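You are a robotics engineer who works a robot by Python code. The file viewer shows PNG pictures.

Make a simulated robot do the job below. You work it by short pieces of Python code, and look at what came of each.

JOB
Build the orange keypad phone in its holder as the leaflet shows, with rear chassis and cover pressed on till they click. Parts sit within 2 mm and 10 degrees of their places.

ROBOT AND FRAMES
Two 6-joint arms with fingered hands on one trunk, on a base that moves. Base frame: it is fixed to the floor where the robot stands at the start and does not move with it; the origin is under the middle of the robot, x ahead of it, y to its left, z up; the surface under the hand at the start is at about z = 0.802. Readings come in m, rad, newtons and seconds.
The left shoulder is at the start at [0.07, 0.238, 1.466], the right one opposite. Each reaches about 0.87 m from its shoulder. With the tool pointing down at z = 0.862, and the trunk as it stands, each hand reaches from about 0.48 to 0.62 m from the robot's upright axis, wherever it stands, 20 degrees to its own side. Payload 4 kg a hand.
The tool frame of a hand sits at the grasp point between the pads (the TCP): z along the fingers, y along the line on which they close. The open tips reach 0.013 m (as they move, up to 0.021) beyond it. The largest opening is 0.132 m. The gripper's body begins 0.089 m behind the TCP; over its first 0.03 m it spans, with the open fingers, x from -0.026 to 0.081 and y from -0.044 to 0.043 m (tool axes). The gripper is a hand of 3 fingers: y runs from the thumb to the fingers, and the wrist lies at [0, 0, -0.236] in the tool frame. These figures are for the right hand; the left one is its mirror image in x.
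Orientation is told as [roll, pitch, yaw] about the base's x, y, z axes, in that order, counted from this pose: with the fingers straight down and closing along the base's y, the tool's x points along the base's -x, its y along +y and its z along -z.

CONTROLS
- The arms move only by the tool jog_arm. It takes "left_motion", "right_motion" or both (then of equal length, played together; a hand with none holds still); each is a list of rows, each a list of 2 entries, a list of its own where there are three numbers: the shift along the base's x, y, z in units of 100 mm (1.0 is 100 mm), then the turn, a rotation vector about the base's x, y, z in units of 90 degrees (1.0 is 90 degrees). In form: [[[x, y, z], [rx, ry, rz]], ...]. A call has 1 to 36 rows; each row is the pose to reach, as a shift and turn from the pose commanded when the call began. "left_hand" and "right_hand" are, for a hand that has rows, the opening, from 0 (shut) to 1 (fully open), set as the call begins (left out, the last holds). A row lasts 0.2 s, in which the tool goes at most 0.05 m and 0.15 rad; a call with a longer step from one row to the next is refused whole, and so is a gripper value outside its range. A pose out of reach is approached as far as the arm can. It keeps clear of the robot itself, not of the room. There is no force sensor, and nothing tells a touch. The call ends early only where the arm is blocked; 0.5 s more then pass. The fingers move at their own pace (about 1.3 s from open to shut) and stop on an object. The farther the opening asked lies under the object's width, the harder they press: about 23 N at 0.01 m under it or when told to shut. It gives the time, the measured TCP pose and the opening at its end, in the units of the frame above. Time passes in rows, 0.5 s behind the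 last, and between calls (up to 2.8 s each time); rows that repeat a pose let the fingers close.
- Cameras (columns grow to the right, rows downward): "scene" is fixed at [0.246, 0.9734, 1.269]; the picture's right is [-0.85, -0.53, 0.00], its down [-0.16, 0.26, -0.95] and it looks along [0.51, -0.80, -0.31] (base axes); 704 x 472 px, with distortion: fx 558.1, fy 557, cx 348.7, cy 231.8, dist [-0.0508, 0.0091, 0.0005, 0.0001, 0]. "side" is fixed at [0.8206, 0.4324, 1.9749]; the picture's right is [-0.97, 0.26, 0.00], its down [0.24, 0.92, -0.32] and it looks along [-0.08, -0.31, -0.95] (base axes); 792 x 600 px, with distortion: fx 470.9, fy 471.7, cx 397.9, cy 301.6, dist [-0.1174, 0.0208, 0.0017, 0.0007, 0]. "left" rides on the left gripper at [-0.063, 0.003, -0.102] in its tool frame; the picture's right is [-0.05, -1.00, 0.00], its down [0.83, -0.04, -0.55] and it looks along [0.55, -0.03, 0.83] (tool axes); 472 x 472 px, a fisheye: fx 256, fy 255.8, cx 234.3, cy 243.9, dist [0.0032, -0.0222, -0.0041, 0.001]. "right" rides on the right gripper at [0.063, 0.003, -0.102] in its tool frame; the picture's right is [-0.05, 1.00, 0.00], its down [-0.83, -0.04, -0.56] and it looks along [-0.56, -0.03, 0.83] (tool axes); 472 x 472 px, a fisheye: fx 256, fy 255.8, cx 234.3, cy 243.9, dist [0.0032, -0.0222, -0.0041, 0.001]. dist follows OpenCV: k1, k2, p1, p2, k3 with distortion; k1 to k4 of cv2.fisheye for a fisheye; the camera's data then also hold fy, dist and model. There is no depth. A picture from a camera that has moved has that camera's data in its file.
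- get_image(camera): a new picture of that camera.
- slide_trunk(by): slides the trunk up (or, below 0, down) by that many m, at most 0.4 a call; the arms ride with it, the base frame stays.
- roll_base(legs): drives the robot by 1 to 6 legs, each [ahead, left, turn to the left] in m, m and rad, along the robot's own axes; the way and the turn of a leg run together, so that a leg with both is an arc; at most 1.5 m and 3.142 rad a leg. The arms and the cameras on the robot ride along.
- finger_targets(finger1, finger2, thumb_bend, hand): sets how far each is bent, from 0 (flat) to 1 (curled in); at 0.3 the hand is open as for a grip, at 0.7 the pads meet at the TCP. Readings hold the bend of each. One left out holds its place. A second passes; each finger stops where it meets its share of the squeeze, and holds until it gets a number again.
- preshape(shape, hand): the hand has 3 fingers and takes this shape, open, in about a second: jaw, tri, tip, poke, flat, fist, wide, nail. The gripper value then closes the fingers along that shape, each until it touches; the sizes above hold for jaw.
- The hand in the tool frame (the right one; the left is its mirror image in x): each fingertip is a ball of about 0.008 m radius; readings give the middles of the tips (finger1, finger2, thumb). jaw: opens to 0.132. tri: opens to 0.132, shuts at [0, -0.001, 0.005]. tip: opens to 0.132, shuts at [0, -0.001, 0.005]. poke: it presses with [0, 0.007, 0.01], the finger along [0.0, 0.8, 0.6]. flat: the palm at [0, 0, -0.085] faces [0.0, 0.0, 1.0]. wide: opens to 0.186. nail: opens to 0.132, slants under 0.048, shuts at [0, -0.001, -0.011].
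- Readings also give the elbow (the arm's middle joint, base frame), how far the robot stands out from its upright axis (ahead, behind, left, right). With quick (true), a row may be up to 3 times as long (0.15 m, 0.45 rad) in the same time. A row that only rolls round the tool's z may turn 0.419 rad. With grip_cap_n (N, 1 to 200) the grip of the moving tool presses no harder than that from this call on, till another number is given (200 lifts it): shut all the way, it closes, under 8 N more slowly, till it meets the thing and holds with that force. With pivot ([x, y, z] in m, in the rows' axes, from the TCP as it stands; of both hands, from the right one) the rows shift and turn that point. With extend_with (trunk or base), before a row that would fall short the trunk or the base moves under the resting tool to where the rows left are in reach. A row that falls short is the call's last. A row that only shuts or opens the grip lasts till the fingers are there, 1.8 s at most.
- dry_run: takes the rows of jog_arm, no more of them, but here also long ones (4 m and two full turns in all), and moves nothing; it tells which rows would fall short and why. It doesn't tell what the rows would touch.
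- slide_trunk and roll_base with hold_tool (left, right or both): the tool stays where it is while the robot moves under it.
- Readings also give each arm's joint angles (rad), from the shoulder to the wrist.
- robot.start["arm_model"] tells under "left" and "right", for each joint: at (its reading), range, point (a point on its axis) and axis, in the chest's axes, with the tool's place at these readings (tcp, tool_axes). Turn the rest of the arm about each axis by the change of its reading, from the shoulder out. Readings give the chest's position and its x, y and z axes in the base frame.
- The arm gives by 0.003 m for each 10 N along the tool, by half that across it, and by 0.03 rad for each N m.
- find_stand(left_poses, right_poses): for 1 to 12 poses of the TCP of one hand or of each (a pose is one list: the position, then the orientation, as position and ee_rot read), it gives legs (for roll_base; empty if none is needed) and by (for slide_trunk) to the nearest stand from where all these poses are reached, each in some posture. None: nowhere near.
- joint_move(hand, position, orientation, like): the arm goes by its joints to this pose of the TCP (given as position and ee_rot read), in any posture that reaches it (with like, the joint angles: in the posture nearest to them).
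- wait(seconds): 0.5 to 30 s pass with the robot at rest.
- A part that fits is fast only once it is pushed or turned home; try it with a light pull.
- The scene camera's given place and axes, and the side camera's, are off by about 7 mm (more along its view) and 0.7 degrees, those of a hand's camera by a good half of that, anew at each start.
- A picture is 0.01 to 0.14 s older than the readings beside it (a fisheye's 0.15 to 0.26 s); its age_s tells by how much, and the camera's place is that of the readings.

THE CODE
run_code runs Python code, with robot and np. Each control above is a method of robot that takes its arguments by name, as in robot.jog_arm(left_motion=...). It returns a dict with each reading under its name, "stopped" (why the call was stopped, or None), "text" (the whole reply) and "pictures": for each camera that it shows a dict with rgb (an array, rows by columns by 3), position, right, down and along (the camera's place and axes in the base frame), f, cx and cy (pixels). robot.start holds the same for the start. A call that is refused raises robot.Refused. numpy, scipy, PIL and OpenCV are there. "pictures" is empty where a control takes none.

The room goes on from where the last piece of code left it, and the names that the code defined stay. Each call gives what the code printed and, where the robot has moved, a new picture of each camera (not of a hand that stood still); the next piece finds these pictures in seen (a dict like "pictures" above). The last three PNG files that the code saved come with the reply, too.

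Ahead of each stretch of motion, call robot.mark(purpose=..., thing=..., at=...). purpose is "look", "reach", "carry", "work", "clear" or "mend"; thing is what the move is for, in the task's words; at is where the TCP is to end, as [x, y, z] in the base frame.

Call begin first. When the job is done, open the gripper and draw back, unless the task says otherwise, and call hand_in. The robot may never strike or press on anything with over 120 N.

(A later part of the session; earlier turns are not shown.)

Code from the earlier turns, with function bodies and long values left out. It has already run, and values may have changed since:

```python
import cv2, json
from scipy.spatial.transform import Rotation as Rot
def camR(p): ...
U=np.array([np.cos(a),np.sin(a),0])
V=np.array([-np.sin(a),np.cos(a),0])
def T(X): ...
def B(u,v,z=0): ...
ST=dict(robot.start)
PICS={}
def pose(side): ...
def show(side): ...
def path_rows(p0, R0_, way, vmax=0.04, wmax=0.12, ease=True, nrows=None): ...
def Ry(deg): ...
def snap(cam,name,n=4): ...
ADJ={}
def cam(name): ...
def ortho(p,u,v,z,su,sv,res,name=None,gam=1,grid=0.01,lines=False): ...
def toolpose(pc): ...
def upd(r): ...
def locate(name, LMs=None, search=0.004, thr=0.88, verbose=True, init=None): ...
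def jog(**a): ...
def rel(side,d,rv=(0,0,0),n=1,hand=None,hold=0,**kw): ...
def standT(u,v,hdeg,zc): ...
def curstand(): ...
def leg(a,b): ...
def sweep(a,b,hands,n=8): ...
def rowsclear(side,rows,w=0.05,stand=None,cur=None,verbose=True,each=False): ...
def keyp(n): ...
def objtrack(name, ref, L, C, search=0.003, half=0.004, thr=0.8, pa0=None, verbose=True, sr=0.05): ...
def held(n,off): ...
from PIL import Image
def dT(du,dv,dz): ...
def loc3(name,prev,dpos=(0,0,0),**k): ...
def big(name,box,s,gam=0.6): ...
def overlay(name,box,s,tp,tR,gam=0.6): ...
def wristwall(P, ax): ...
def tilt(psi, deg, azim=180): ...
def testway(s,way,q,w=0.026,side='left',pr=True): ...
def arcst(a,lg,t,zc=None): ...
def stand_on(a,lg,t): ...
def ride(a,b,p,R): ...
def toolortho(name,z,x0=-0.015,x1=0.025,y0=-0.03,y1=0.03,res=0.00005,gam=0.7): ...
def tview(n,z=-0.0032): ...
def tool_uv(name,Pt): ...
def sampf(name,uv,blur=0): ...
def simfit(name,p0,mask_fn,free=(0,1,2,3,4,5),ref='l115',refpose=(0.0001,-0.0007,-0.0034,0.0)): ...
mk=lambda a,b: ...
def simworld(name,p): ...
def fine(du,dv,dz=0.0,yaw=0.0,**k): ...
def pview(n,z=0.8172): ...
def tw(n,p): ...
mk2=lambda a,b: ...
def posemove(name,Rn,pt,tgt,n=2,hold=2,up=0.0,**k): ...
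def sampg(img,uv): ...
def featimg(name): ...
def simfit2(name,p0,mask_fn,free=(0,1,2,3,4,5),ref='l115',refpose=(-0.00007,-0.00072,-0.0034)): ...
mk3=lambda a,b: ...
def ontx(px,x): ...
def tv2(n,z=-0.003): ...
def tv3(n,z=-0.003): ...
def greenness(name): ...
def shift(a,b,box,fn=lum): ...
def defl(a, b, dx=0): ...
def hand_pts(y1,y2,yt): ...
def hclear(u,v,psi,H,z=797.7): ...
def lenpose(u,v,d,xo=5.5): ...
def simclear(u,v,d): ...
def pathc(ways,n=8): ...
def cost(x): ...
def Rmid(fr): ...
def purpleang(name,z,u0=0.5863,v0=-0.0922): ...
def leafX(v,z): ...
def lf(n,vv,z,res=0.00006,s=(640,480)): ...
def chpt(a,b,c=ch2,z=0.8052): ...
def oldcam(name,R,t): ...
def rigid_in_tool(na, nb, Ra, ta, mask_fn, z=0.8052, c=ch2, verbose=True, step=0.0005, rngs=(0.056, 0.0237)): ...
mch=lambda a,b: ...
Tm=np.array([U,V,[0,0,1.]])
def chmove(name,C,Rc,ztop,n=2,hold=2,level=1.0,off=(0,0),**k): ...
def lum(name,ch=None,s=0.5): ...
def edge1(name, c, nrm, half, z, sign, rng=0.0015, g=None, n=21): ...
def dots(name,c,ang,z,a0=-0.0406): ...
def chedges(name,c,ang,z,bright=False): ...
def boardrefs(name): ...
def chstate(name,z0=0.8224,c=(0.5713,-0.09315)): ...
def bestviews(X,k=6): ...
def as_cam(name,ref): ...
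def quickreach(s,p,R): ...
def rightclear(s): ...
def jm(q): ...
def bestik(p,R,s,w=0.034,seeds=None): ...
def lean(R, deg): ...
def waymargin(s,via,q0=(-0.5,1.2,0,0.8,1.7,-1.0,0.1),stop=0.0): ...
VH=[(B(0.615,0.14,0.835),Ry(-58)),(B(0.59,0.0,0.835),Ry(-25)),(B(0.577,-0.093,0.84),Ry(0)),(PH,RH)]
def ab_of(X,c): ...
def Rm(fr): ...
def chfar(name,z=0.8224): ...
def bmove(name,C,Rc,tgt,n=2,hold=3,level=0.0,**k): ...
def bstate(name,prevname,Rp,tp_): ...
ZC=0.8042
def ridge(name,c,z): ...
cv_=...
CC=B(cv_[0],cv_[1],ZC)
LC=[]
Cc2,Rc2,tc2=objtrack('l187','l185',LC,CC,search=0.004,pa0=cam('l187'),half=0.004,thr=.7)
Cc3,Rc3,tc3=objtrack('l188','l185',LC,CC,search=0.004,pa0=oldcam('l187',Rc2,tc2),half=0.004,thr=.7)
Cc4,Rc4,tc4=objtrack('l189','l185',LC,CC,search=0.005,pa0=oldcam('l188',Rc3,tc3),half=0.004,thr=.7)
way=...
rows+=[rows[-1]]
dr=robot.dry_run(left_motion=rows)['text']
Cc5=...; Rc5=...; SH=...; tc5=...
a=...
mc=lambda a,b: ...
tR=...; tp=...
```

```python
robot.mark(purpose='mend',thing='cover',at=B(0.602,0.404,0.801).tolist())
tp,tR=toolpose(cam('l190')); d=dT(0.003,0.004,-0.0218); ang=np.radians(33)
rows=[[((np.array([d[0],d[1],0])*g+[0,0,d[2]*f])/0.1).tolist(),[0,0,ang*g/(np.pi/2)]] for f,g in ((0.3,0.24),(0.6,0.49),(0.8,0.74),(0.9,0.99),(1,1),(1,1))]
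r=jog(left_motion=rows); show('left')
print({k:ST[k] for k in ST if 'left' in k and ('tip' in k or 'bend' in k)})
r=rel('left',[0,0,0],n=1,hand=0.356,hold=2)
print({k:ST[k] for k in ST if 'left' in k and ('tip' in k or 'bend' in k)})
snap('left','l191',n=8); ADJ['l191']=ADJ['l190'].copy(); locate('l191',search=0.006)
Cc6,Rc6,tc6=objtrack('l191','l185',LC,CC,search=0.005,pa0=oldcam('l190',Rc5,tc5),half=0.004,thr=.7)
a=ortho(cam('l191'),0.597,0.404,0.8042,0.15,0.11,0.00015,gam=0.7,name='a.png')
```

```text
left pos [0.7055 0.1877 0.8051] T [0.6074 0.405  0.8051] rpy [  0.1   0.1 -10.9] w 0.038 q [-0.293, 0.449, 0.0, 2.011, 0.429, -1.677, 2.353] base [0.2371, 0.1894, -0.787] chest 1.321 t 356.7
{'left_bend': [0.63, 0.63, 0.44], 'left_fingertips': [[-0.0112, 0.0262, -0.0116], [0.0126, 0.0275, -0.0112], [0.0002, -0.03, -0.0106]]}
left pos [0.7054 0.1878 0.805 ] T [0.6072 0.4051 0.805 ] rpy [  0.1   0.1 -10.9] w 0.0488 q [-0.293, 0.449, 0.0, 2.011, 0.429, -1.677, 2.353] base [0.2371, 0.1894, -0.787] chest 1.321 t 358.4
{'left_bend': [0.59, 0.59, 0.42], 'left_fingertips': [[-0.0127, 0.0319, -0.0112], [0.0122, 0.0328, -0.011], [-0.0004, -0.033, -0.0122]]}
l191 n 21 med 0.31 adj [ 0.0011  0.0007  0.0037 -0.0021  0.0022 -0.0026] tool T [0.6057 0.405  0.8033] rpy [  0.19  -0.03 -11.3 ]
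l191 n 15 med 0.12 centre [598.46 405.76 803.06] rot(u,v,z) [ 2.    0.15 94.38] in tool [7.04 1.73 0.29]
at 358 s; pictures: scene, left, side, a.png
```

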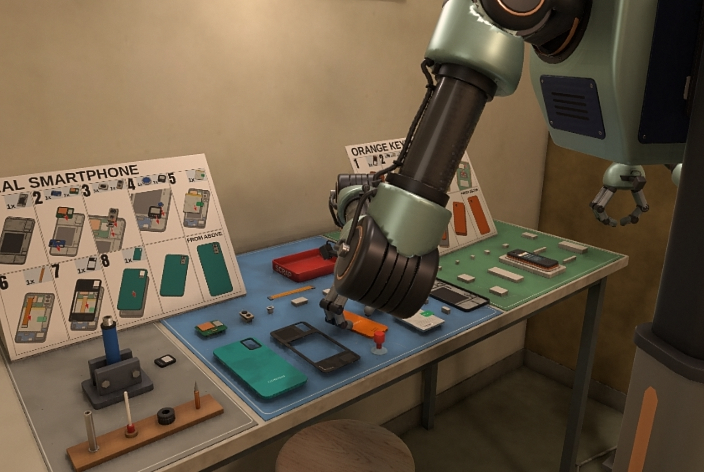

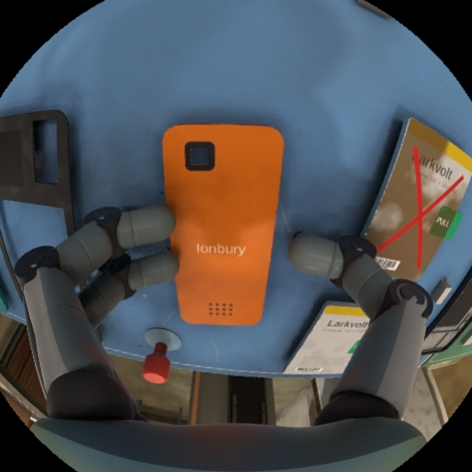

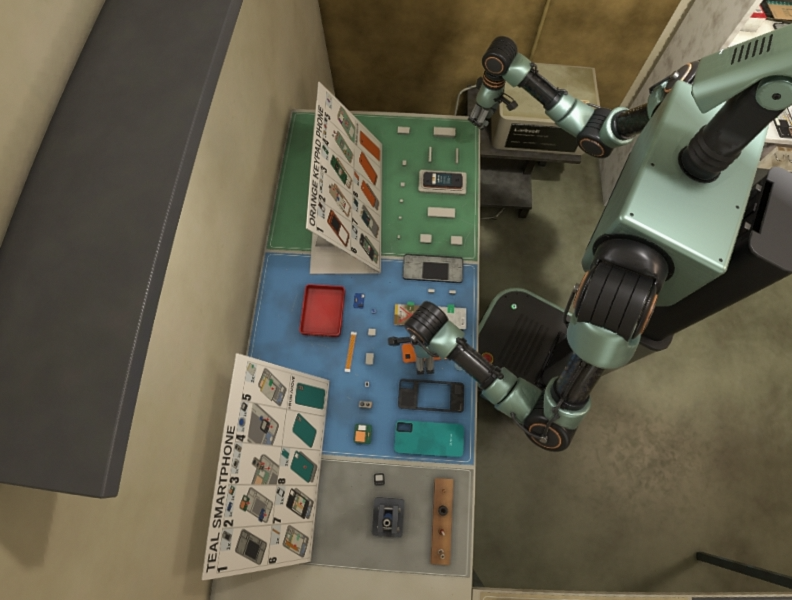

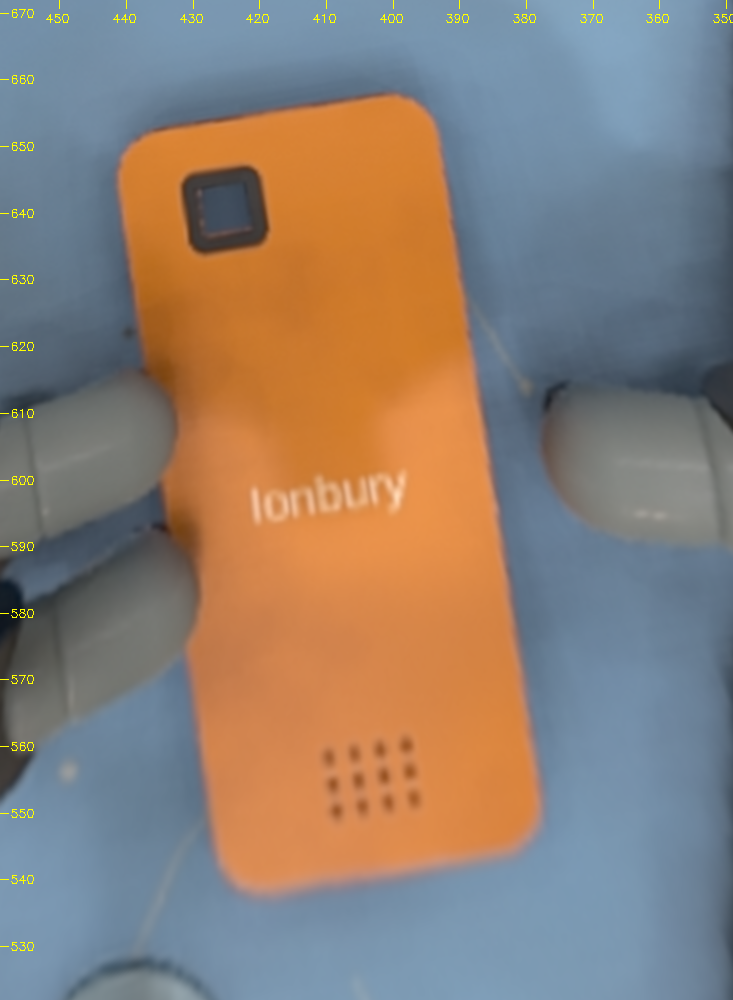

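```python
def shiftcam(g,name,dtool):
    # guess for the camera in the template frame when the part has shifted by dtool (tool axes)
    R=camR(g).T@camR(cam(name)); tp,tR=toolpose(cam(name)); return dict(g,position=g['position']-R@(tR@np.array(dtool)))
g=shiftcam(oldcam('l190',Rc5,tc5),'l191',(0,0.0055,0))
Cc6,Rc6,tc6=objtrack('l191','l185',LC,CC,search=0.002,pa0=g,half=0.004,thr=.7)
def edgepts(n,C,R):
    tp,tR=toolpose(cam(n)); t=np.radians(cv_[2]); A=np.cos(t)*U+np.sin(t)*V; Bv=np.cross([0,0,1.],A); pin=(C-tp)@tR
    print(n,'edges in tool',[((C+R@(A*(pin[0]-x)+Bv*b)-tp)@tR*1e3).round(2).tolist() for x,b in((-0.012,0.0245),(0.012,0.0245),(0,-0.0245))])
    print('   corner heights',[round(float((C+R@(A*a+Bv*b))[2])*1e3,2) for a,b in((.05,.0245),(-.05,.0245),(.05,-.0245),(-.05,-.0245))])
edgepts('l190',Cc5,Rc5); edgepts('l191',Cc6,Rc6)
a=np.vstack([cv2.resize(PICS[n]['fl'][195:295,130:330],None,fx=5.5,fy=5.5,interpolation=cv2.INTER_LANCZOS4) for n in('l190','l191')]); Image.fromarray((255*(np.clip(a,0,255)/255)**.6).astype(np.uint8)).save('a.png')
snap('scene','c191',n=10); Image.fromarray(big('c191',(315,290,400,345),12,0.7)).save('b.png')
```

```text
l191 n 37 med 0.16 centre [598.9  409.77 804.52] rot(u,v,z) [ 0.89  0.2  94.37] in tool [ 6.08  5.66 -1.16]
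l190 edges in tool [[-11.74, 23.93, -1.25], [12.26, 23.67, -1.4], [-0.26, -25.19, -2.08]]
   corner heights [825.37, 826.31, 826.29, 827.23]
l191 edges in tool [[-11.52, 30.5, -1.08], [12.47, 30.04, -1.36], [-0.47, -18.72, -0.95]]
   corner heights [804.18, 805.29, 803.75, 804.86]
at 358 s; pictures: a.png, b.png
```

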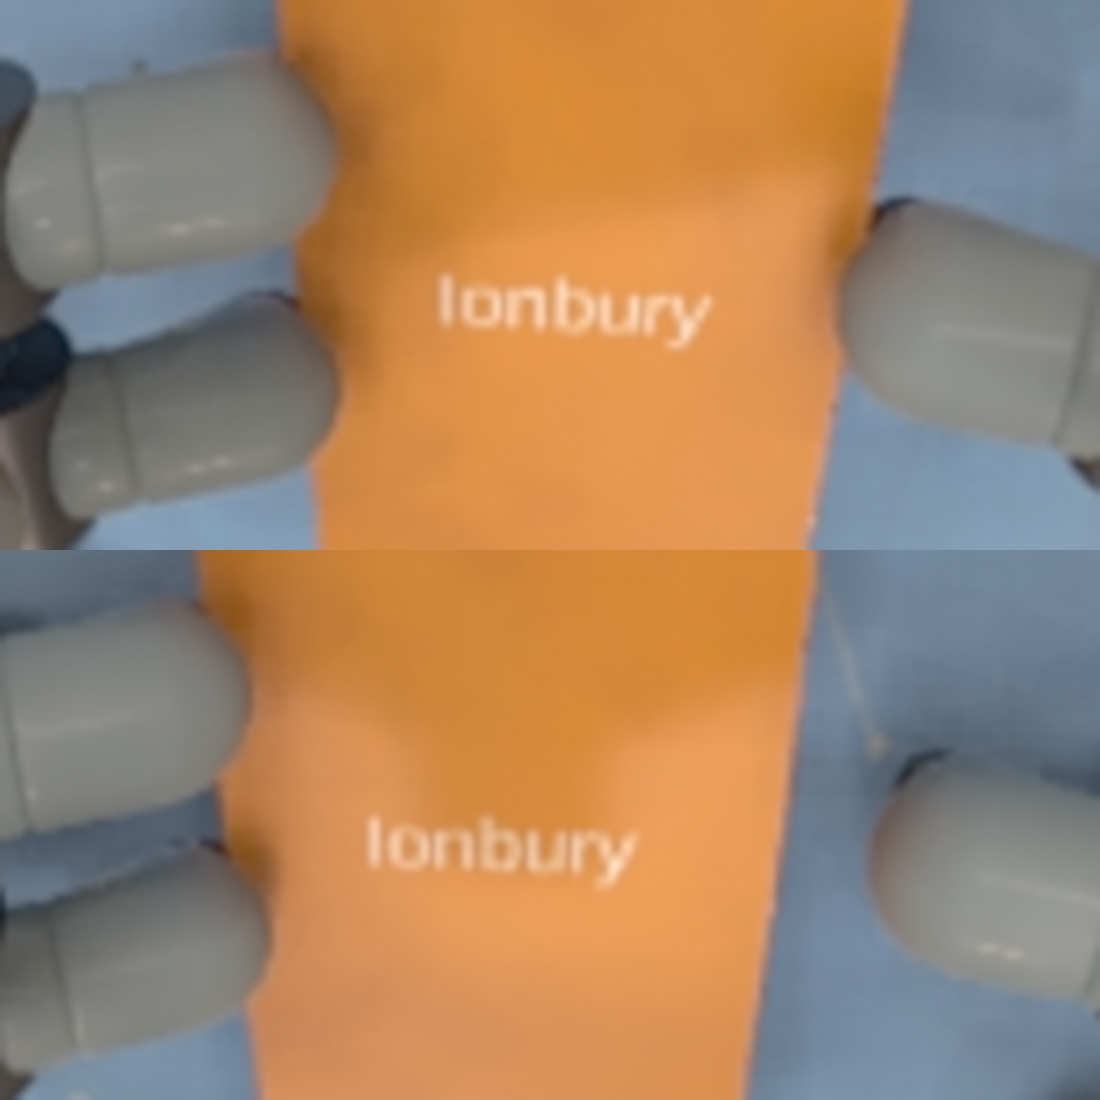

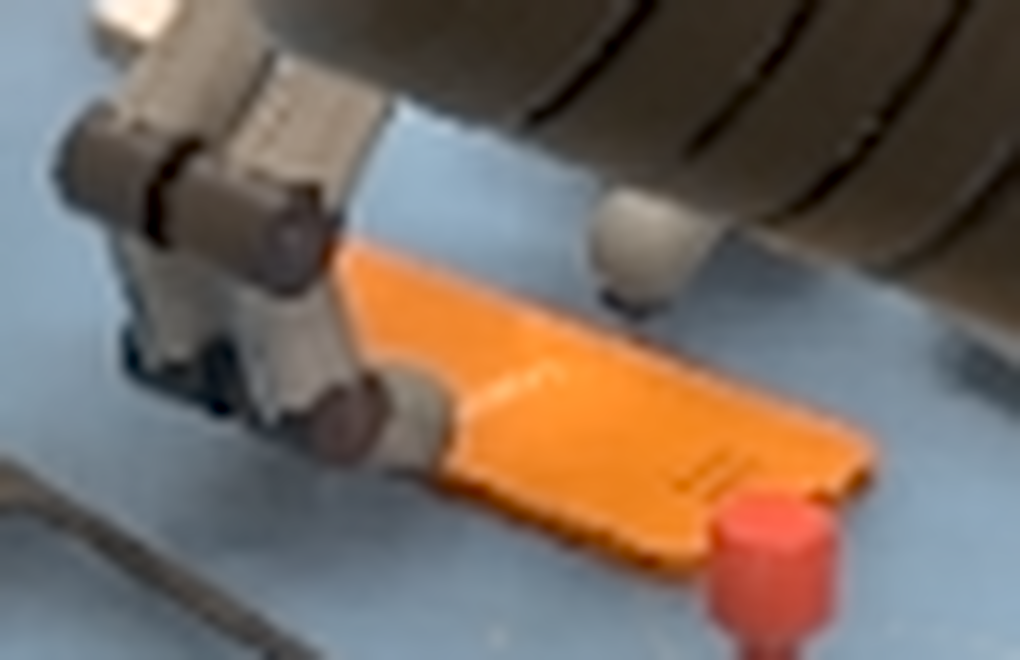

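```python
r=rel('left',[0,0,0.004],n=2,hold=2)
snap('left','l192',n=8); ADJ['l192']=ADJ['l191'].copy(); locate('l192',search=0.004)
Cc7,Rc7,tc7=objtrack('l192','l185',LC,CC,search=0.0018,pa0=oldcam('l192',Rc6,tc6),half=0.004,thr=.7); edgepts('l192',Cc7,Rc7)
a=np.vstack([cv2.resize(PICS[n]['fl'][195:295,130:330],None,fx=5.5,fy=5.5,interpolation=cv2.INTER_LANCZOS4) for n in('l191','l192')]); Image.fromarray((255*(np.clip(a,0,255)/255)**.6).astype(np.uint8)).save('a.png')
snap('scene','c192',n=10); Image.fromarray(big('c192',(315,290,400,345),12,0.7)).save('b.png')
```

```text
left pos [0.7057 0.1879 0.8096] T [0.6075 0.4053 0.8096] rpy [  0.1   0.1 -10.9] w 0.0477 q [-0.291, 0.456, 0.0, 2.025, 0.436, -1.689, 2.361] base [0.2371, 0.1894, -0.787] chest 1.321 t 359.4
l192 n 28 med 0.36 adj [ 0.0005  0.0009  0.003  -0.0044 -0.0003  0.0017] tool T [0.6054 0.4039 0.808 ] rpy [  0.17  -0.16 -11.04]
l192 n 2 med 0.06 centre [595.54 411.32 801.13] rot(u,v,z) [ 1.55 -0.46 94.8 ] in tool [8.8  8.63 6.82]
l192 edges in tool [[-11.45, 33.58, 6.57], [12.54, 33.04, 6.28], [-0.54, -15.67, 7.43]]
   corner heights [801.24, 802.17, 800.09, 801.03]
at 359 s; pictures: scene, left, side, a.png, b.png
```

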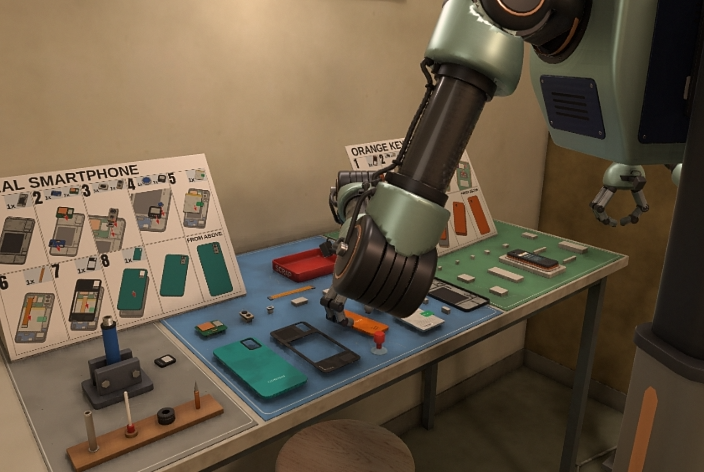

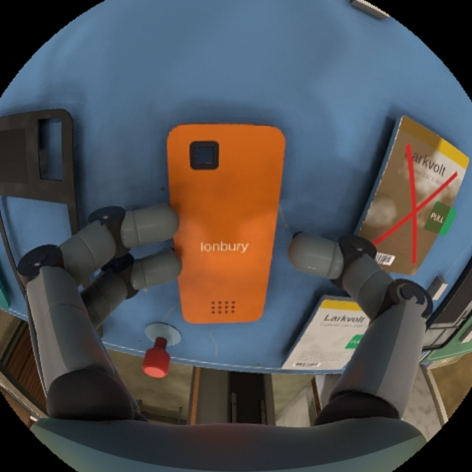

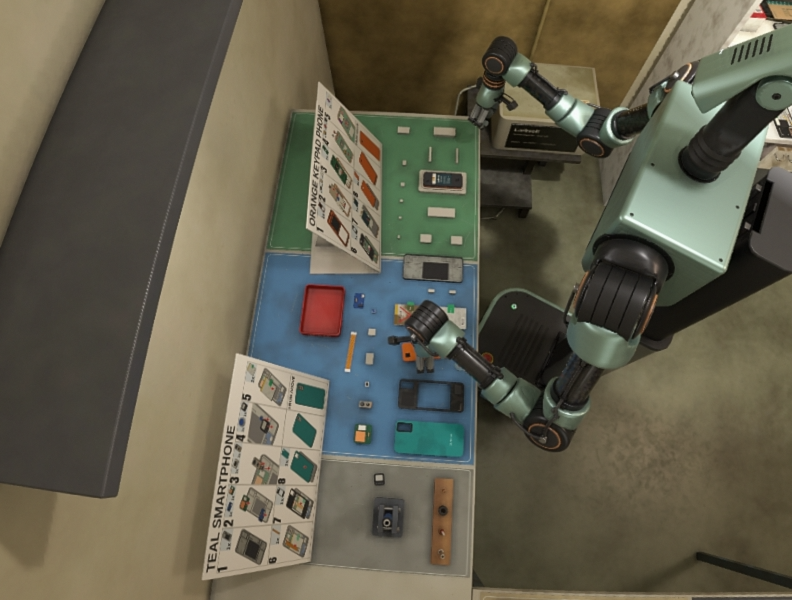

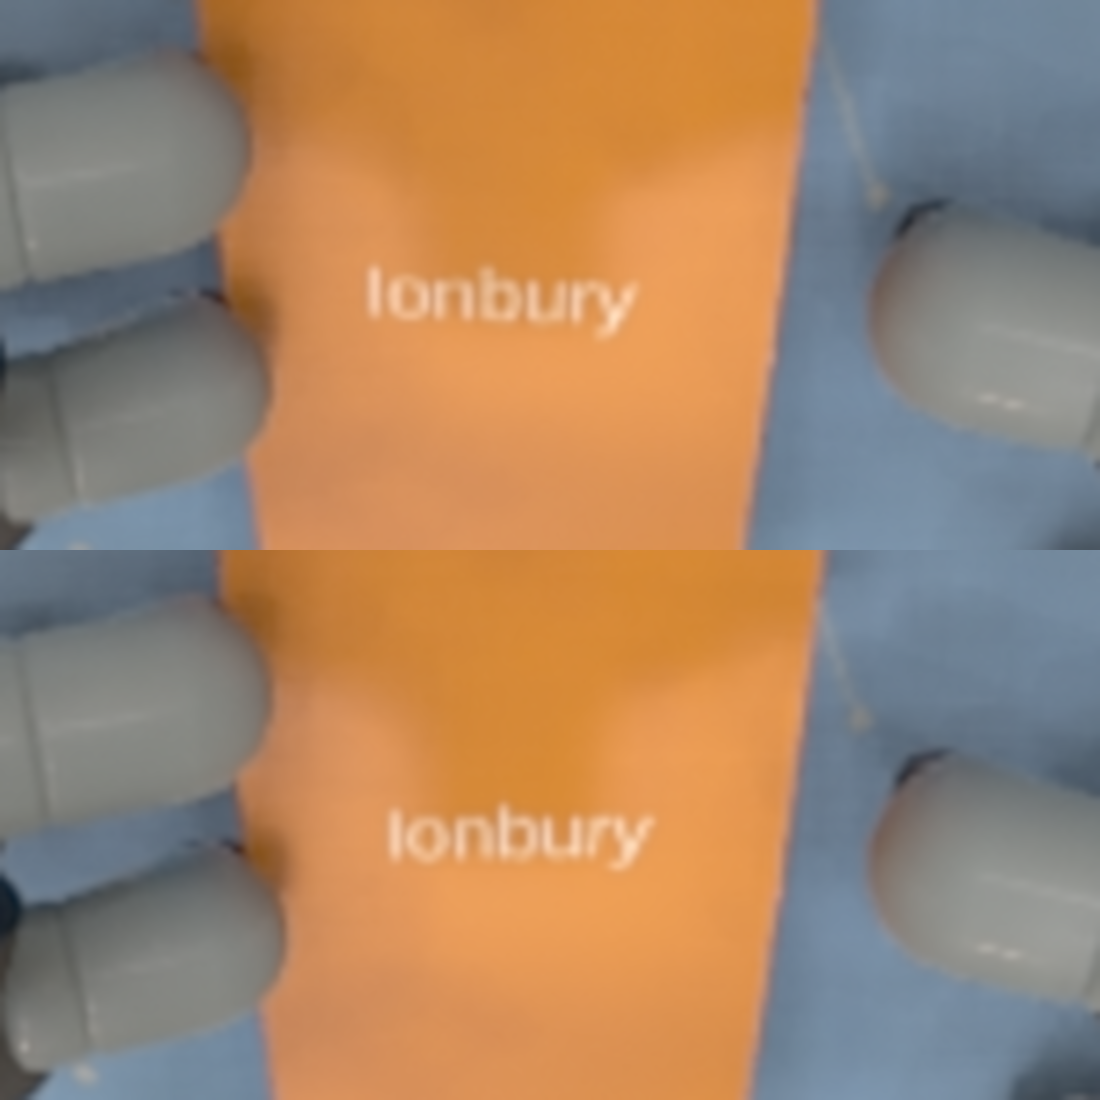

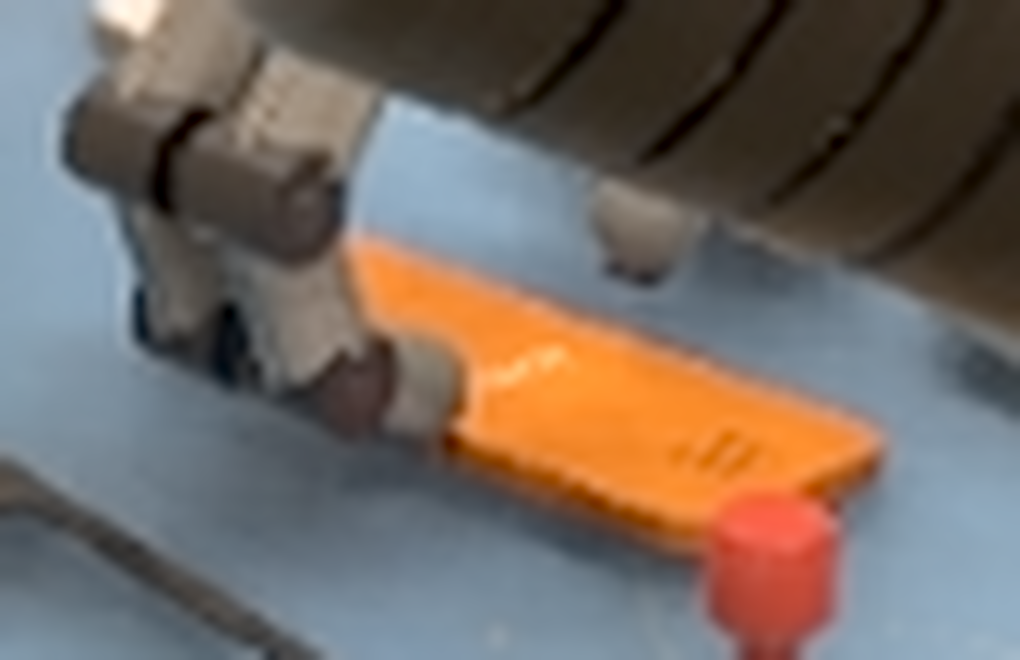

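```python
tp,tR=toolpose(cam('l192')); pt=np.array([0,29,-2.0]); Rn=tR@Rot.from_rotvec([np.radians(-3),0,0]).as_matrix()
d=posemove('l192',Rn,pt,tp+tR@pt/1000+[0,0,-0.0046],n=2,hold=1)
r=rel('left',[0,0,0],n=1,hand=0.275,hold=3,grip_cap_n=3)
print({k:ST[k] for k in ST if 'left' in k and ('tip' in k or 'bend' in k)})
snap('left','l193',n=8); ADJ['l193']=ADJ['l191'].copy(); locate('l193',search=0.004)
def ctrack(name,gs,search=0.0018):
    best=None
    for g in gs:
        try:
            import io,contextlib; buf=io.StringIO()
            with contextlib.redirect_stdout(buf): out=objtrack(name,'l185',LC,CC,search=search,pa0=g,half=0.004,thr=.7)
            n=int(buf.getvalue().split()[2])
            if best is None or n>best[0]: best=(n,out,buf.getvalue())
        except Exception as e: pass
    print(best[2],end=''); edgepts(name,*best[1][:2]); return best[1]
g0=oldcam('l190',Rc5,tc5)
Cc8,Rc8,tc8=ctrack('l193',[shiftcam(g0,'l193',(0,y,z)) for y in(0,0.0015,-0.0015) for z in(0,-0.0015)])
a=np.vstack([cv2.resize(PICS[n]['fl'][195:295,130:330],None,fx=5.5,fy=5.5,interpolation=cv2.INTER_LANCZOS4) for n in('l190','l193')]); Image.fromarray((255*(np.clip(a,0,255)/255)**.6).astype(np.uint8)).save('a.png')
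```

```text
shift [-0.02  0.15 -6.11] turn [2.97 0.4  0.01]
left pos [0.7058 0.1896 0.8043] T [0.607  0.4069 0.8043] rpy [  3.1   0.4 -11.1] w 0.0479 q [-0.264, 0.393, 0.0, 1.995, 0.347, -1.742, 2.32] base [0.2371, 0.1894, -0.787] chest 1.321 t 360.5
left pos [0.7058 0.1896 0.8041] T [0.607  0.4069 0.8041] rpy [  3.2   0.5 -10.9] w 0.0399 q [-0.264, 0.391, 0.0, 1.995, 0.346, -1.742, 2.32] base [0.2371, 0.1894, -0.787] chest 1.321 t 361.8
{'left_bend': [0.63, 0.61, 0.46], 'left_fingertips': [[-0.0115, 0.0266, -0.0118], [0.0124, 0.029, -0.0098], [0.0004, -0.0286, -0.0124]]}
l193 n 20 med 0.76 adj [ 0.0009  0.0001  0.0032 -0.0029  0.0012 -0.0027] tool T [0.605  0.4053 0.8018] rpy [  3.22   0.28 -11.29]
l193 n 38 med 0.12 centre [598.67 405.75 804.18] rot(u,v,z) [ 0.21  0.02 94.11] in tool [ 6.23  1.36 -2.29]
l193 edges in tool [[-11.64, 26.09, -1.0], [12.35, 25.74, -0.96], [-0.35, -23.01, -3.62]]
   corner heights [804.13, 804.36, 804.01, 804.24]
at 362 s; pictures: scene, left, side, a.png
```

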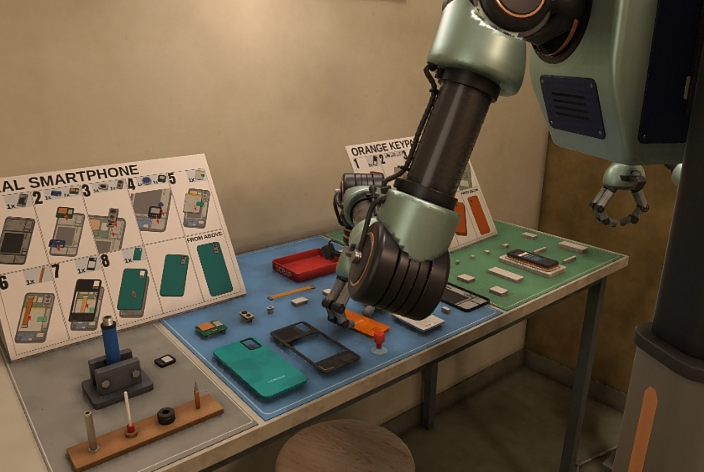

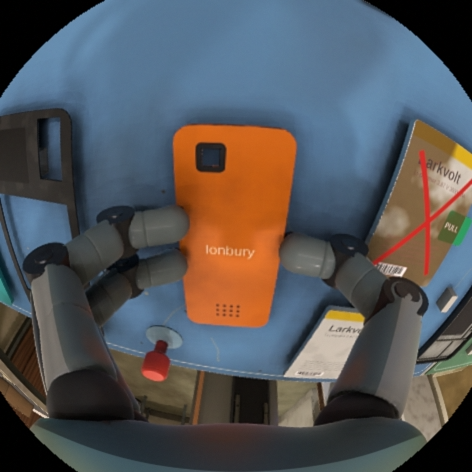

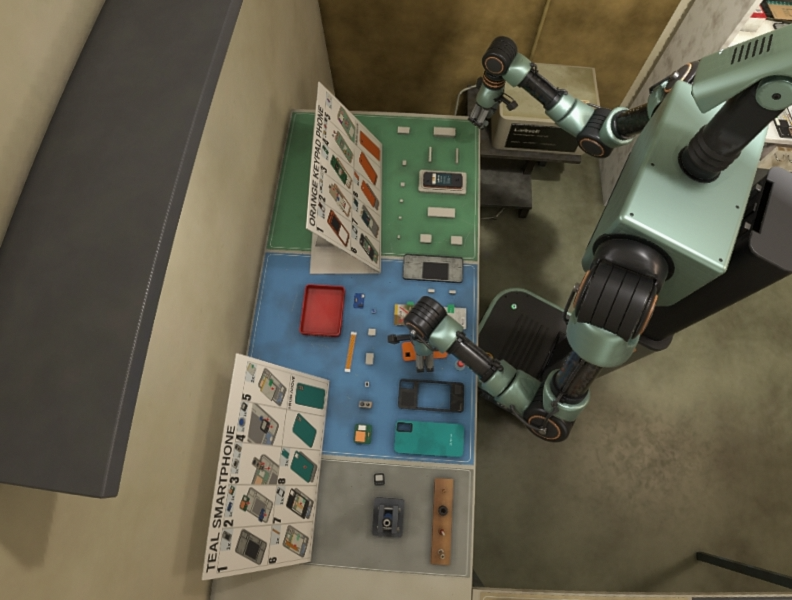

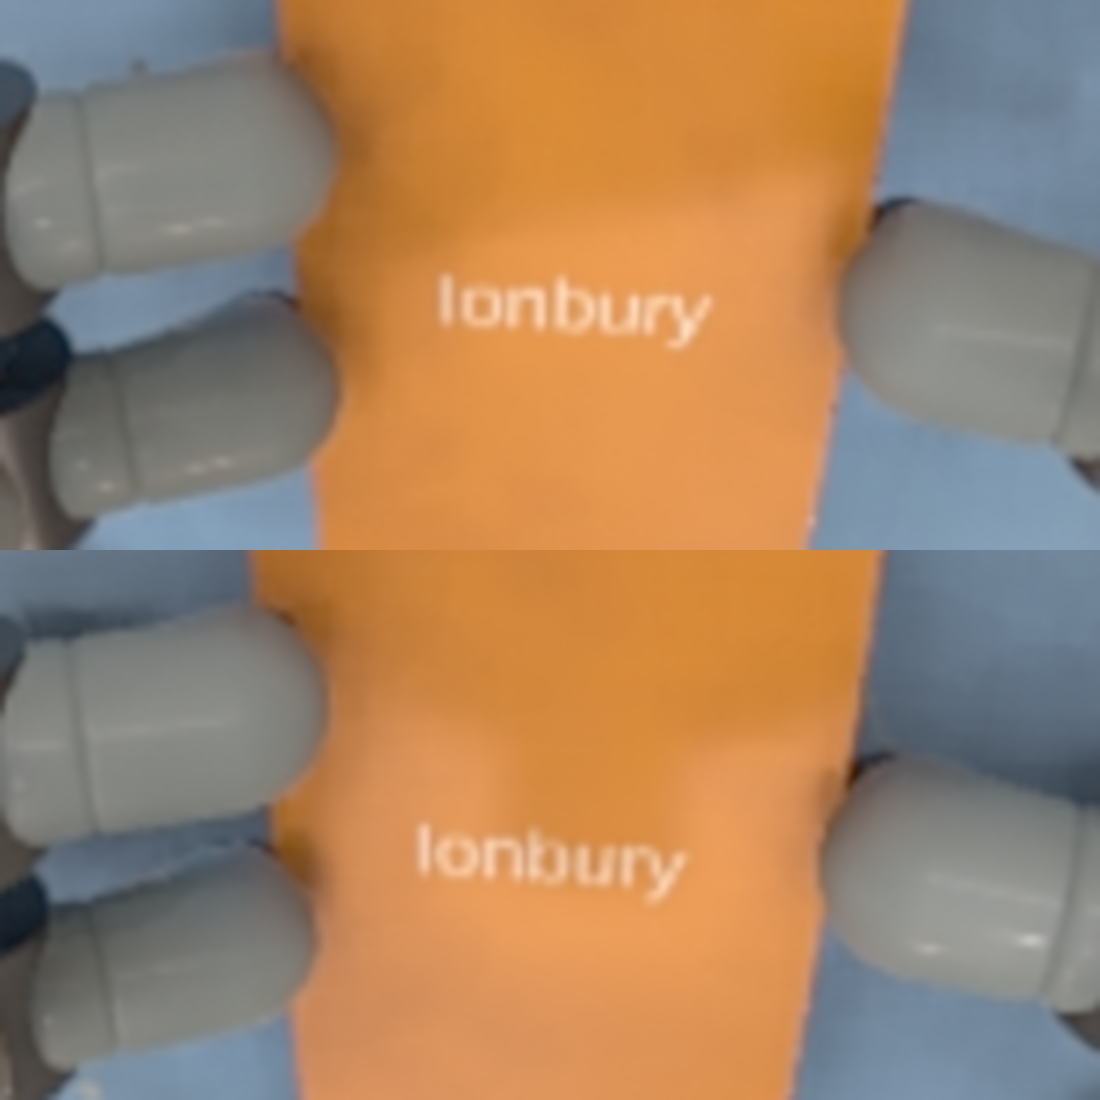

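```python
print(SH, curstand())
```

```text
(np.float64(0.25730786540518413), np.float64(0.18177640771185802), np.float64(-1.5498523757709646), 1.321) (0.2371, 0.1894, -0.787, 1.321)
at 362 s; pictures: none, as the robot has not moved
```

```python
Image.fromarray(PICS['l193']['rgb']).resize((944,944),Image.LANCZOS).save('a.png')
s=snap('side','s_tmp',1); Image.fromarray(s['rgb']).save('b.png')
```

```text
at 362 s; pictures: a.png, b.png
```

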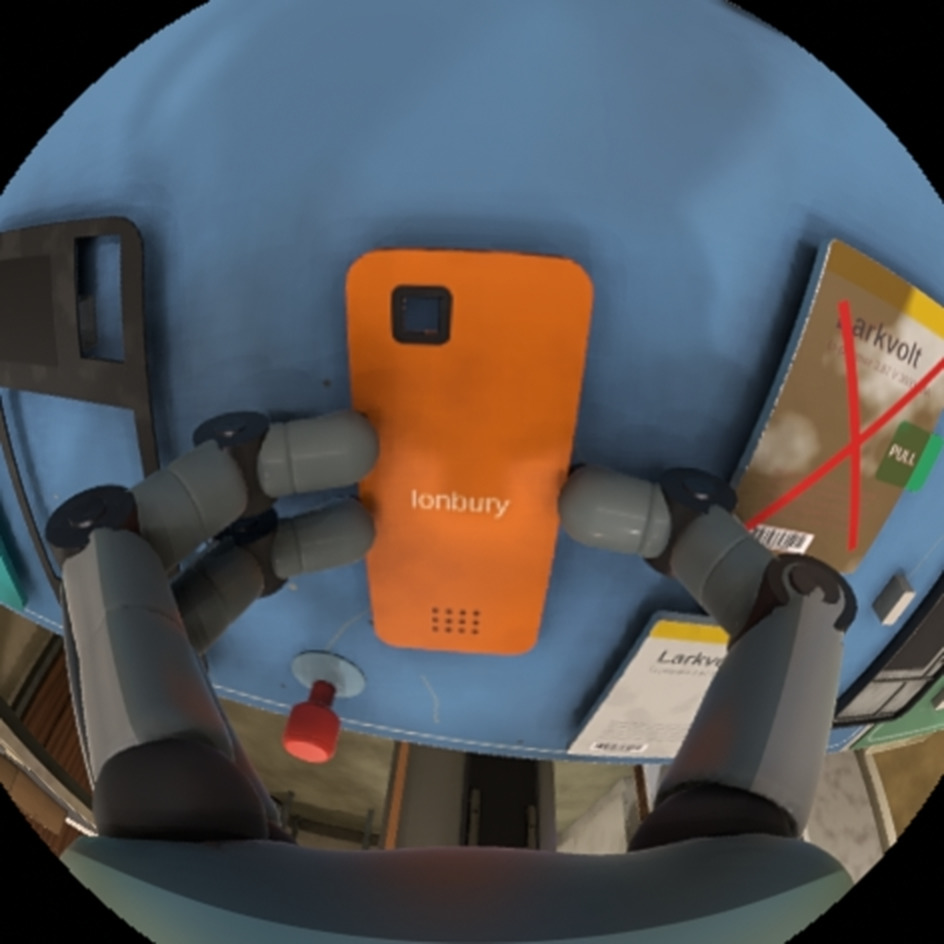

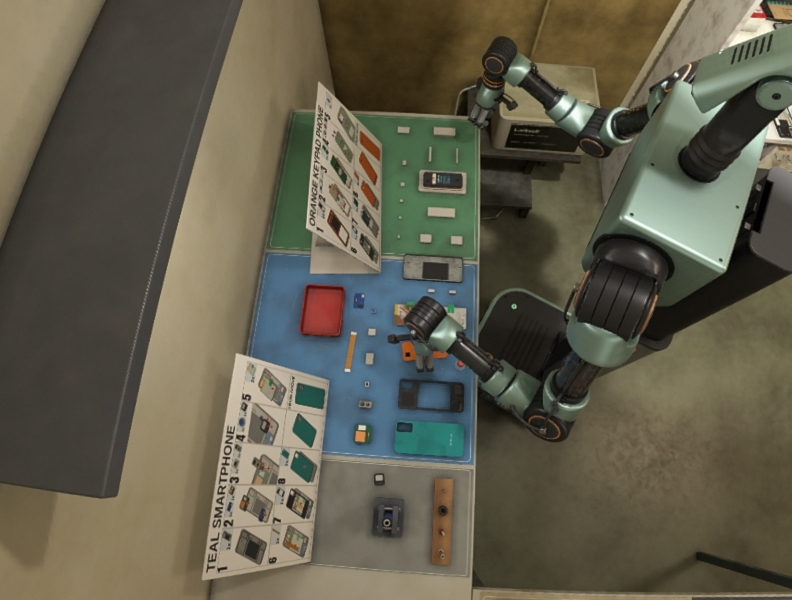

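```python
show('left'); show('right')
p,R=pose('left'); pr,Rr_=pose('right')
for zz in (0.826,0.836):
    rows=path_rows(p,R,[(np.r_[p[:2],zz],R)],vmax=0.012)
    rowsclear('left',rows)
    sweep(curstand(),SH,{'left':(np.r_[p[:2],zz],R,0.04),'right':(pr,Rr_,0.013)},n=8)
print(leg(curstand(),SH))
o=ortho(cam('s_tmp'),0.62,0.17,0.805,0.3,0.7,0.0007,'a.png',grid=0.05)
```

```text
left pos [0.7058 0.1896 0.8041] T [0.607  0.4069 0.8041] rpy [  3.2   0.5 -10.9] w 0.0399 q [-0.264, 0.391, 0.0, 1.995, 0.346, -1.742, 2.32] base [0.2371, 0.1894, -0.787] chest 1.321 t 361.8
right pos [ 0.3561 -0.385   0.8941] T [ 0.4612 -0.2497  0.8941] rpy [  0.1   0.1 -56.8] w 0.0127 q [0.29, 0.274, 0.0, 1.693, 0.286, -1.976, -1.333] base [0.2371, 0.1894, -0.787] chest 1.321 t 361.8
left 4 rows; min clear (d,sphere,row) {} ikerr 0.0 q6 min -1.8 q2 0.39 0.42 elbow min 1.99 q7 2.32 2.35
0.0 stool 0.06 [('l', [0.607, 0.407, 0.826], 0.067, 'suction', 4), ('r', [0.461, -0.25, 0.894], 0.271, 'orange_back', 3)]
0.14 stool 0.054 [('l', [0.624, 0.359, 0.826], 0.098, 'suction', 4), ('r', [0.407, -0.278, 0.894], 0.322, 'orange_back', 3)]
0.29 stool 0.059 [('l', [0.635, 0.309, 0.826], 0.1, 'orange_back', 5), ('r', [0.351, -0.301, 0.894], 0.378, 'orange_back', 3)]
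0.43 stool 0.073 [('l', [0.641, 0.258, 0.826], 0.075, 'orange', 13), ('r', [0.292, -0.317, 0.894], 0.435, 'orange_back', 6)]
0.57 stool 0.07 [('l', [0.642, 0.207, 0.826], 0.066, 'orange_back', 0), ('r', [0.232, -0.327, 0.894], 0.492, 'orange_back', 6)]
0.71 stool 0.067 [('l', [0.637, 0.156, 0.826], 0.056, 'orange_back', 3), ('r', [0.172, -0.33, 0.894], 0.5, 'rwall', 12)]
0.86 stool 0.074 [('l', [0.626, 0.106, 0.826], 0.065, 'orange_back', 3), ('r', [0.111, -0.326, 0.894], 0.504, 'rwall', 12)]
1.0 stool 0.085 [('l', [0.61, 0.058, 0.826], 0.079, 'orange_back', 3), ('r', [0.051, -0.316, 0.894], 0.514, 'rwall', 12)]
left 5 rows; min clear (d,sphere,row) {} ikerr 0.0 q6 min -1.83 q2 0.39 0.44 elbow min 1.99 q7 2.32 2.36
0.0 stool 0.06 [('l', [0.607, 0.407, 0.836], 0.068, 'suction', 4), ('r', [0.461, -0.25, 0.894], 0.271, 'orange_back', 3)]
0.14 stool 0.054 [('l', [0.624, 0.359, 0.836], 0.099, 'suction', 4), ('r', [0.407, -0.278, 0.894], 0.322, 'orange_back', 3)]
0.29 stool 0.059 [('l', [0.635, 0.309, 0.836], 0.104, 'orange_back', 5), ('r', [0.351, -0.301, 0.894], 0.378, 'orange_back', 3)]
0.43 stool 0.073 [('l', [0.641, 0.258, 0.836], 0.08, 'orange', 13), ('r', [0.292, -0.317, 0.894], 0.435, 'orange_back', 6)]
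0.57 stool 0.07 [('l', [0.642, 0.207, 0.836], 0.071, 'orange_back', 0), ('r', [0.232, -0.327, 0.894], 0.492, 'orange_back', 6)]
0.71 stool 0.067 [('l', [0.637, 0.156, 0.836], 0.063, 'orange_back', 3), ('r', [0.172, -0.33, 0.894], 0.5, 'rwall', 12)]
0.86 stool 0.074 [('l', [0.626, 0.106, 0.836], 0.071, 'orange_back', 3), ('r', [0.111, -0.326, 0.894], 0.504, 'rwall', 12)]
1.0 stool 0.085 [('l', [0.61, 0.058, 0.836], 0.084, 'orange_back', 3), ('r', [0.051, -0.316, 0.894], 0.514, 'rwall', 12)]
[0.015296355367371164, 0.01599356727844616, -0.7628523757709645]
at 362 s; pictures: a.png
```

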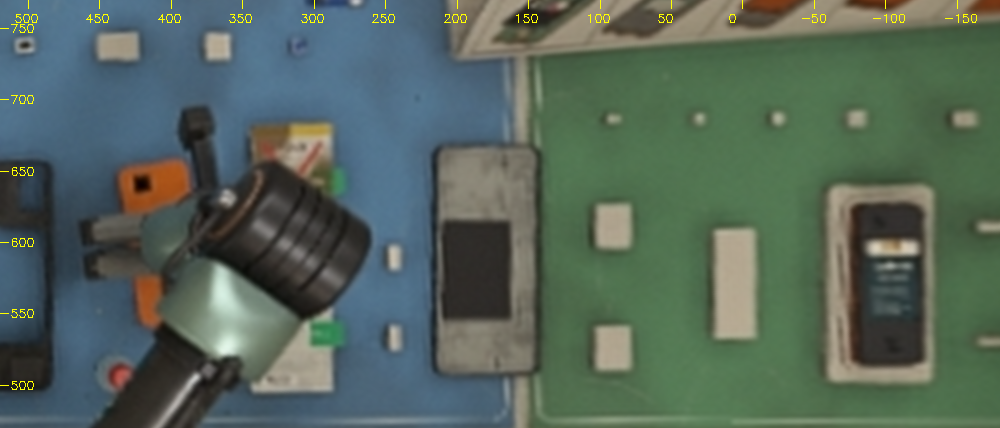

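```python
robot.mark(purpose='mend',thing='cover',at=B(0.5775,0.0135,0.8075).tolist())
p,R=pose('left')
rows=path_rows(p,R,[(np.r_[p[:2],0.835],R)],vmax=0.010)
jog(left_motion=rows,grip_cap_n=2); show('left')
snap('left','l194'); ADJ['l194']=ADJ['l193'].copy()
g=oldcam('l193',Rc8,tc8)
Cc9,Rc9,tc9=ctrack('l194',[g,shiftcam(g,'l193',(0,0,0.001)),shiftcam(g,'l193',(0,0,-0.001))])
Image.fromarray(PICS['l194']['rgb']).resize((944,944),Image.LANCZOS).save('a.png')
```

```text
left pos [0.7045 0.1891 0.8341] T [0.606  0.406  0.8341] rpy [  3.3   0.4 -10.9] w 0.039 q [-0.258, 0.445, 0.0, 2.08, 0.403, -1.817, 2.374] base [0.2371, 0.1894, -0.787] chest 1.321 t 363.3
l194 n 38 med 0.18 centre [597.97 406.1  835.33] rot(u,v,z) [ 0.77  0.51 94.16] in tool [ 6.2   1.06 -2.05]
l194 edges in tool [[-11.62, 25.79, -0.62], [12.37, 25.44, -0.84], [-0.37, -23.31, -3.24]]
   corner heights [834.76, 836.12, 834.54, 835.91]
at 363 s; pictures: scene, left, side, a.png
```

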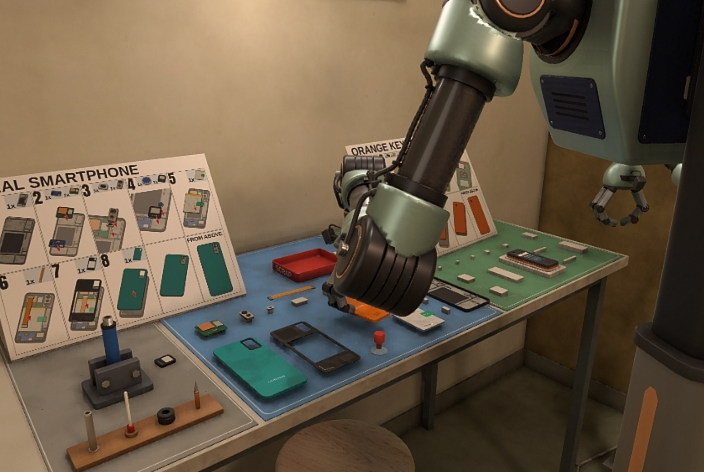

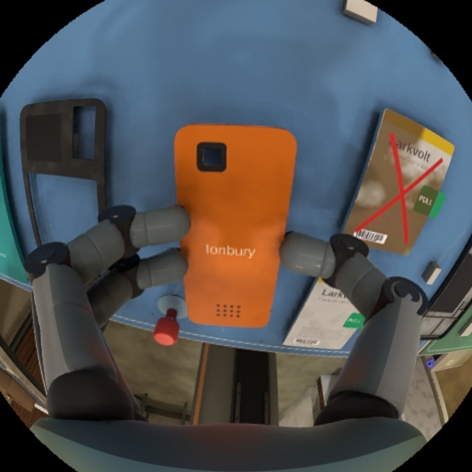

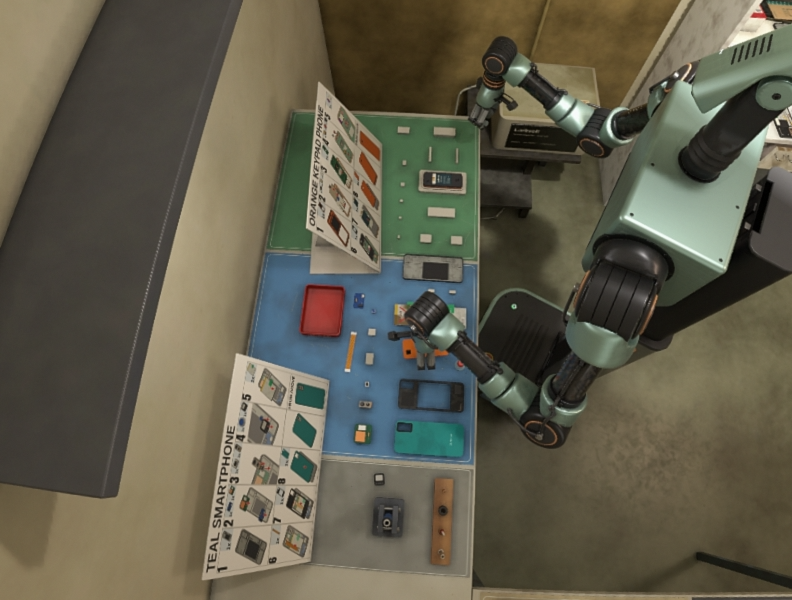

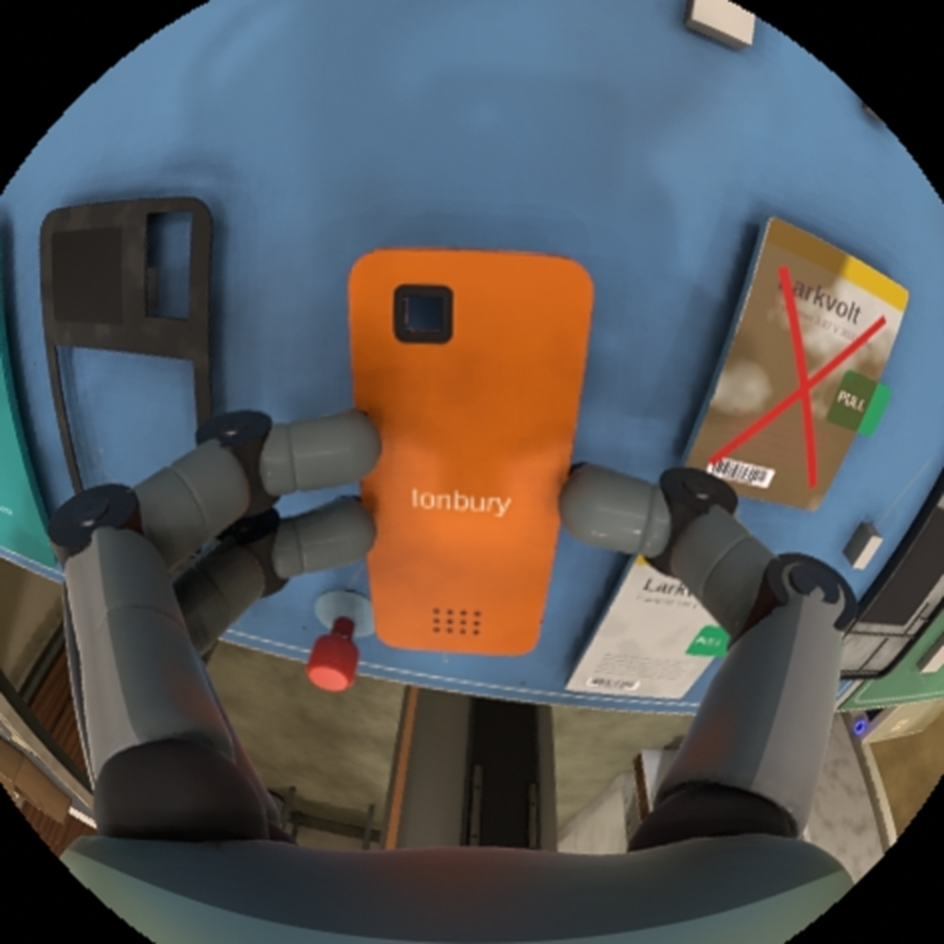

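```python
r=upd(robot.roll_base(legs=[leg(curstand(),SH)])); show('left'); show('right')
snap('left','l195'); snap('side','s195',2)
Image.fromarray(PICS['l195']['rgb']).resize((944,944),Image.LANCZOS).save('a.png')
print(ADJ['l194'])
print([ (k,ADJ[k].round(4).tolist()) for k in list(ADJ)[-40:-20]])
```

```text
left pos [ 0.5907 -0.1479  0.8343] T [0.6068 0.0504 0.8343] rpy [  3.1   0.1 -55.9] w 0.039 q [-0.264, 0.449, 0.0, 2.084, 0.407, -1.808, 2.377] base [0.2572, 0.1795, -1.571] chest 1.3207 t 365.8
right pos [-0.0628 -0.3111  0.8943] T [ 0.0408 -0.3147  0.8943] rpy [   0.    -0.1 -101.5] w 0.0127 q [0.288, 0.274, 0.0, 1.695, 0.286, -1.976, -1.332] base [0.2572, 0.1795, -1.571] chest 1.3207 t 365.8
[ 0.0009  0.0001  0.0032 -0.0029  0.0012 -0.0027]
[('l155', [-0.0015, -0.0012, 0.0016, -0.0048, 0.0024, -0.0024]), ('l156', [-0.001, -0.0014, 0.0023, -0.0023, 0.0011, -0.0008]), ('l157', [-0.0014, -0.0012, 0.002, -0.0006, 0.0034, 0.0001]), ('l158', [-0.0017, -0.0024, 0.0036, -0.0014, 0.0041, -0.0001]), ('l159', [-0.002, -0.0023, 0.0023, -0.0019, 0.0025, 0.0009]), ('l160', [-0.0012, -0.0025, 0.003, -0.0018, 0.0006, 0.0001]), ('l161', [-0.0038, 0.0006, 0.0026, -0.0041, 0.0005, -0.0007]), ('l162', [-0.0034, -0.0001, 0.0017, 0.0009, 0.0022, -0.0003]), ('l163', [-0.0025, -0.0001, 0.0028, -0.0008, 0.0011, -0.0002]), ('l164', [-0.0044, -0.0006, 0.003, 0.0003, 0.0014, 0.0]), ('l165', [-0.0032, -0.001, 0.0017, -0.0001, 0.0009, -0.0008]), ('l166', [-0.0031, -0.0011, 0.0017, 0.0005, 0.0019, -0.001]), ('l167', [-0.0037, -0.001, 0.0034, -0.0007, 0.0014, 0.001]), ('l168', [-0.0033, -0.0016, 0.0014, 0.0007, 0.0026, -0.0021]), ('l169', [-0.0043, -0.0, 0.002, 0.0001, 0.002, -0.0017]), ('l170', [-0.0035, -0.0008, 0.0023, -0.0007, 0.0039, -0.0004]), ('l171', [-0.0014, -0.0011, 0.0023, -0.001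, 0.0002, -0.0012]), ('l172', [-0.0014, -0.0011, 0.0023, -0.001, 0.0002, -0.0012]), ('l173', [0.0022, -0.0008, 0.0019, -0.0045, 0.0014, -0.0019]), ('l174', [0.0002, -0.0009, 0.0026, -0.0048, 0.001, -0.0004])]
at 366 s; pictures: scene, right, left, side, a.png
```

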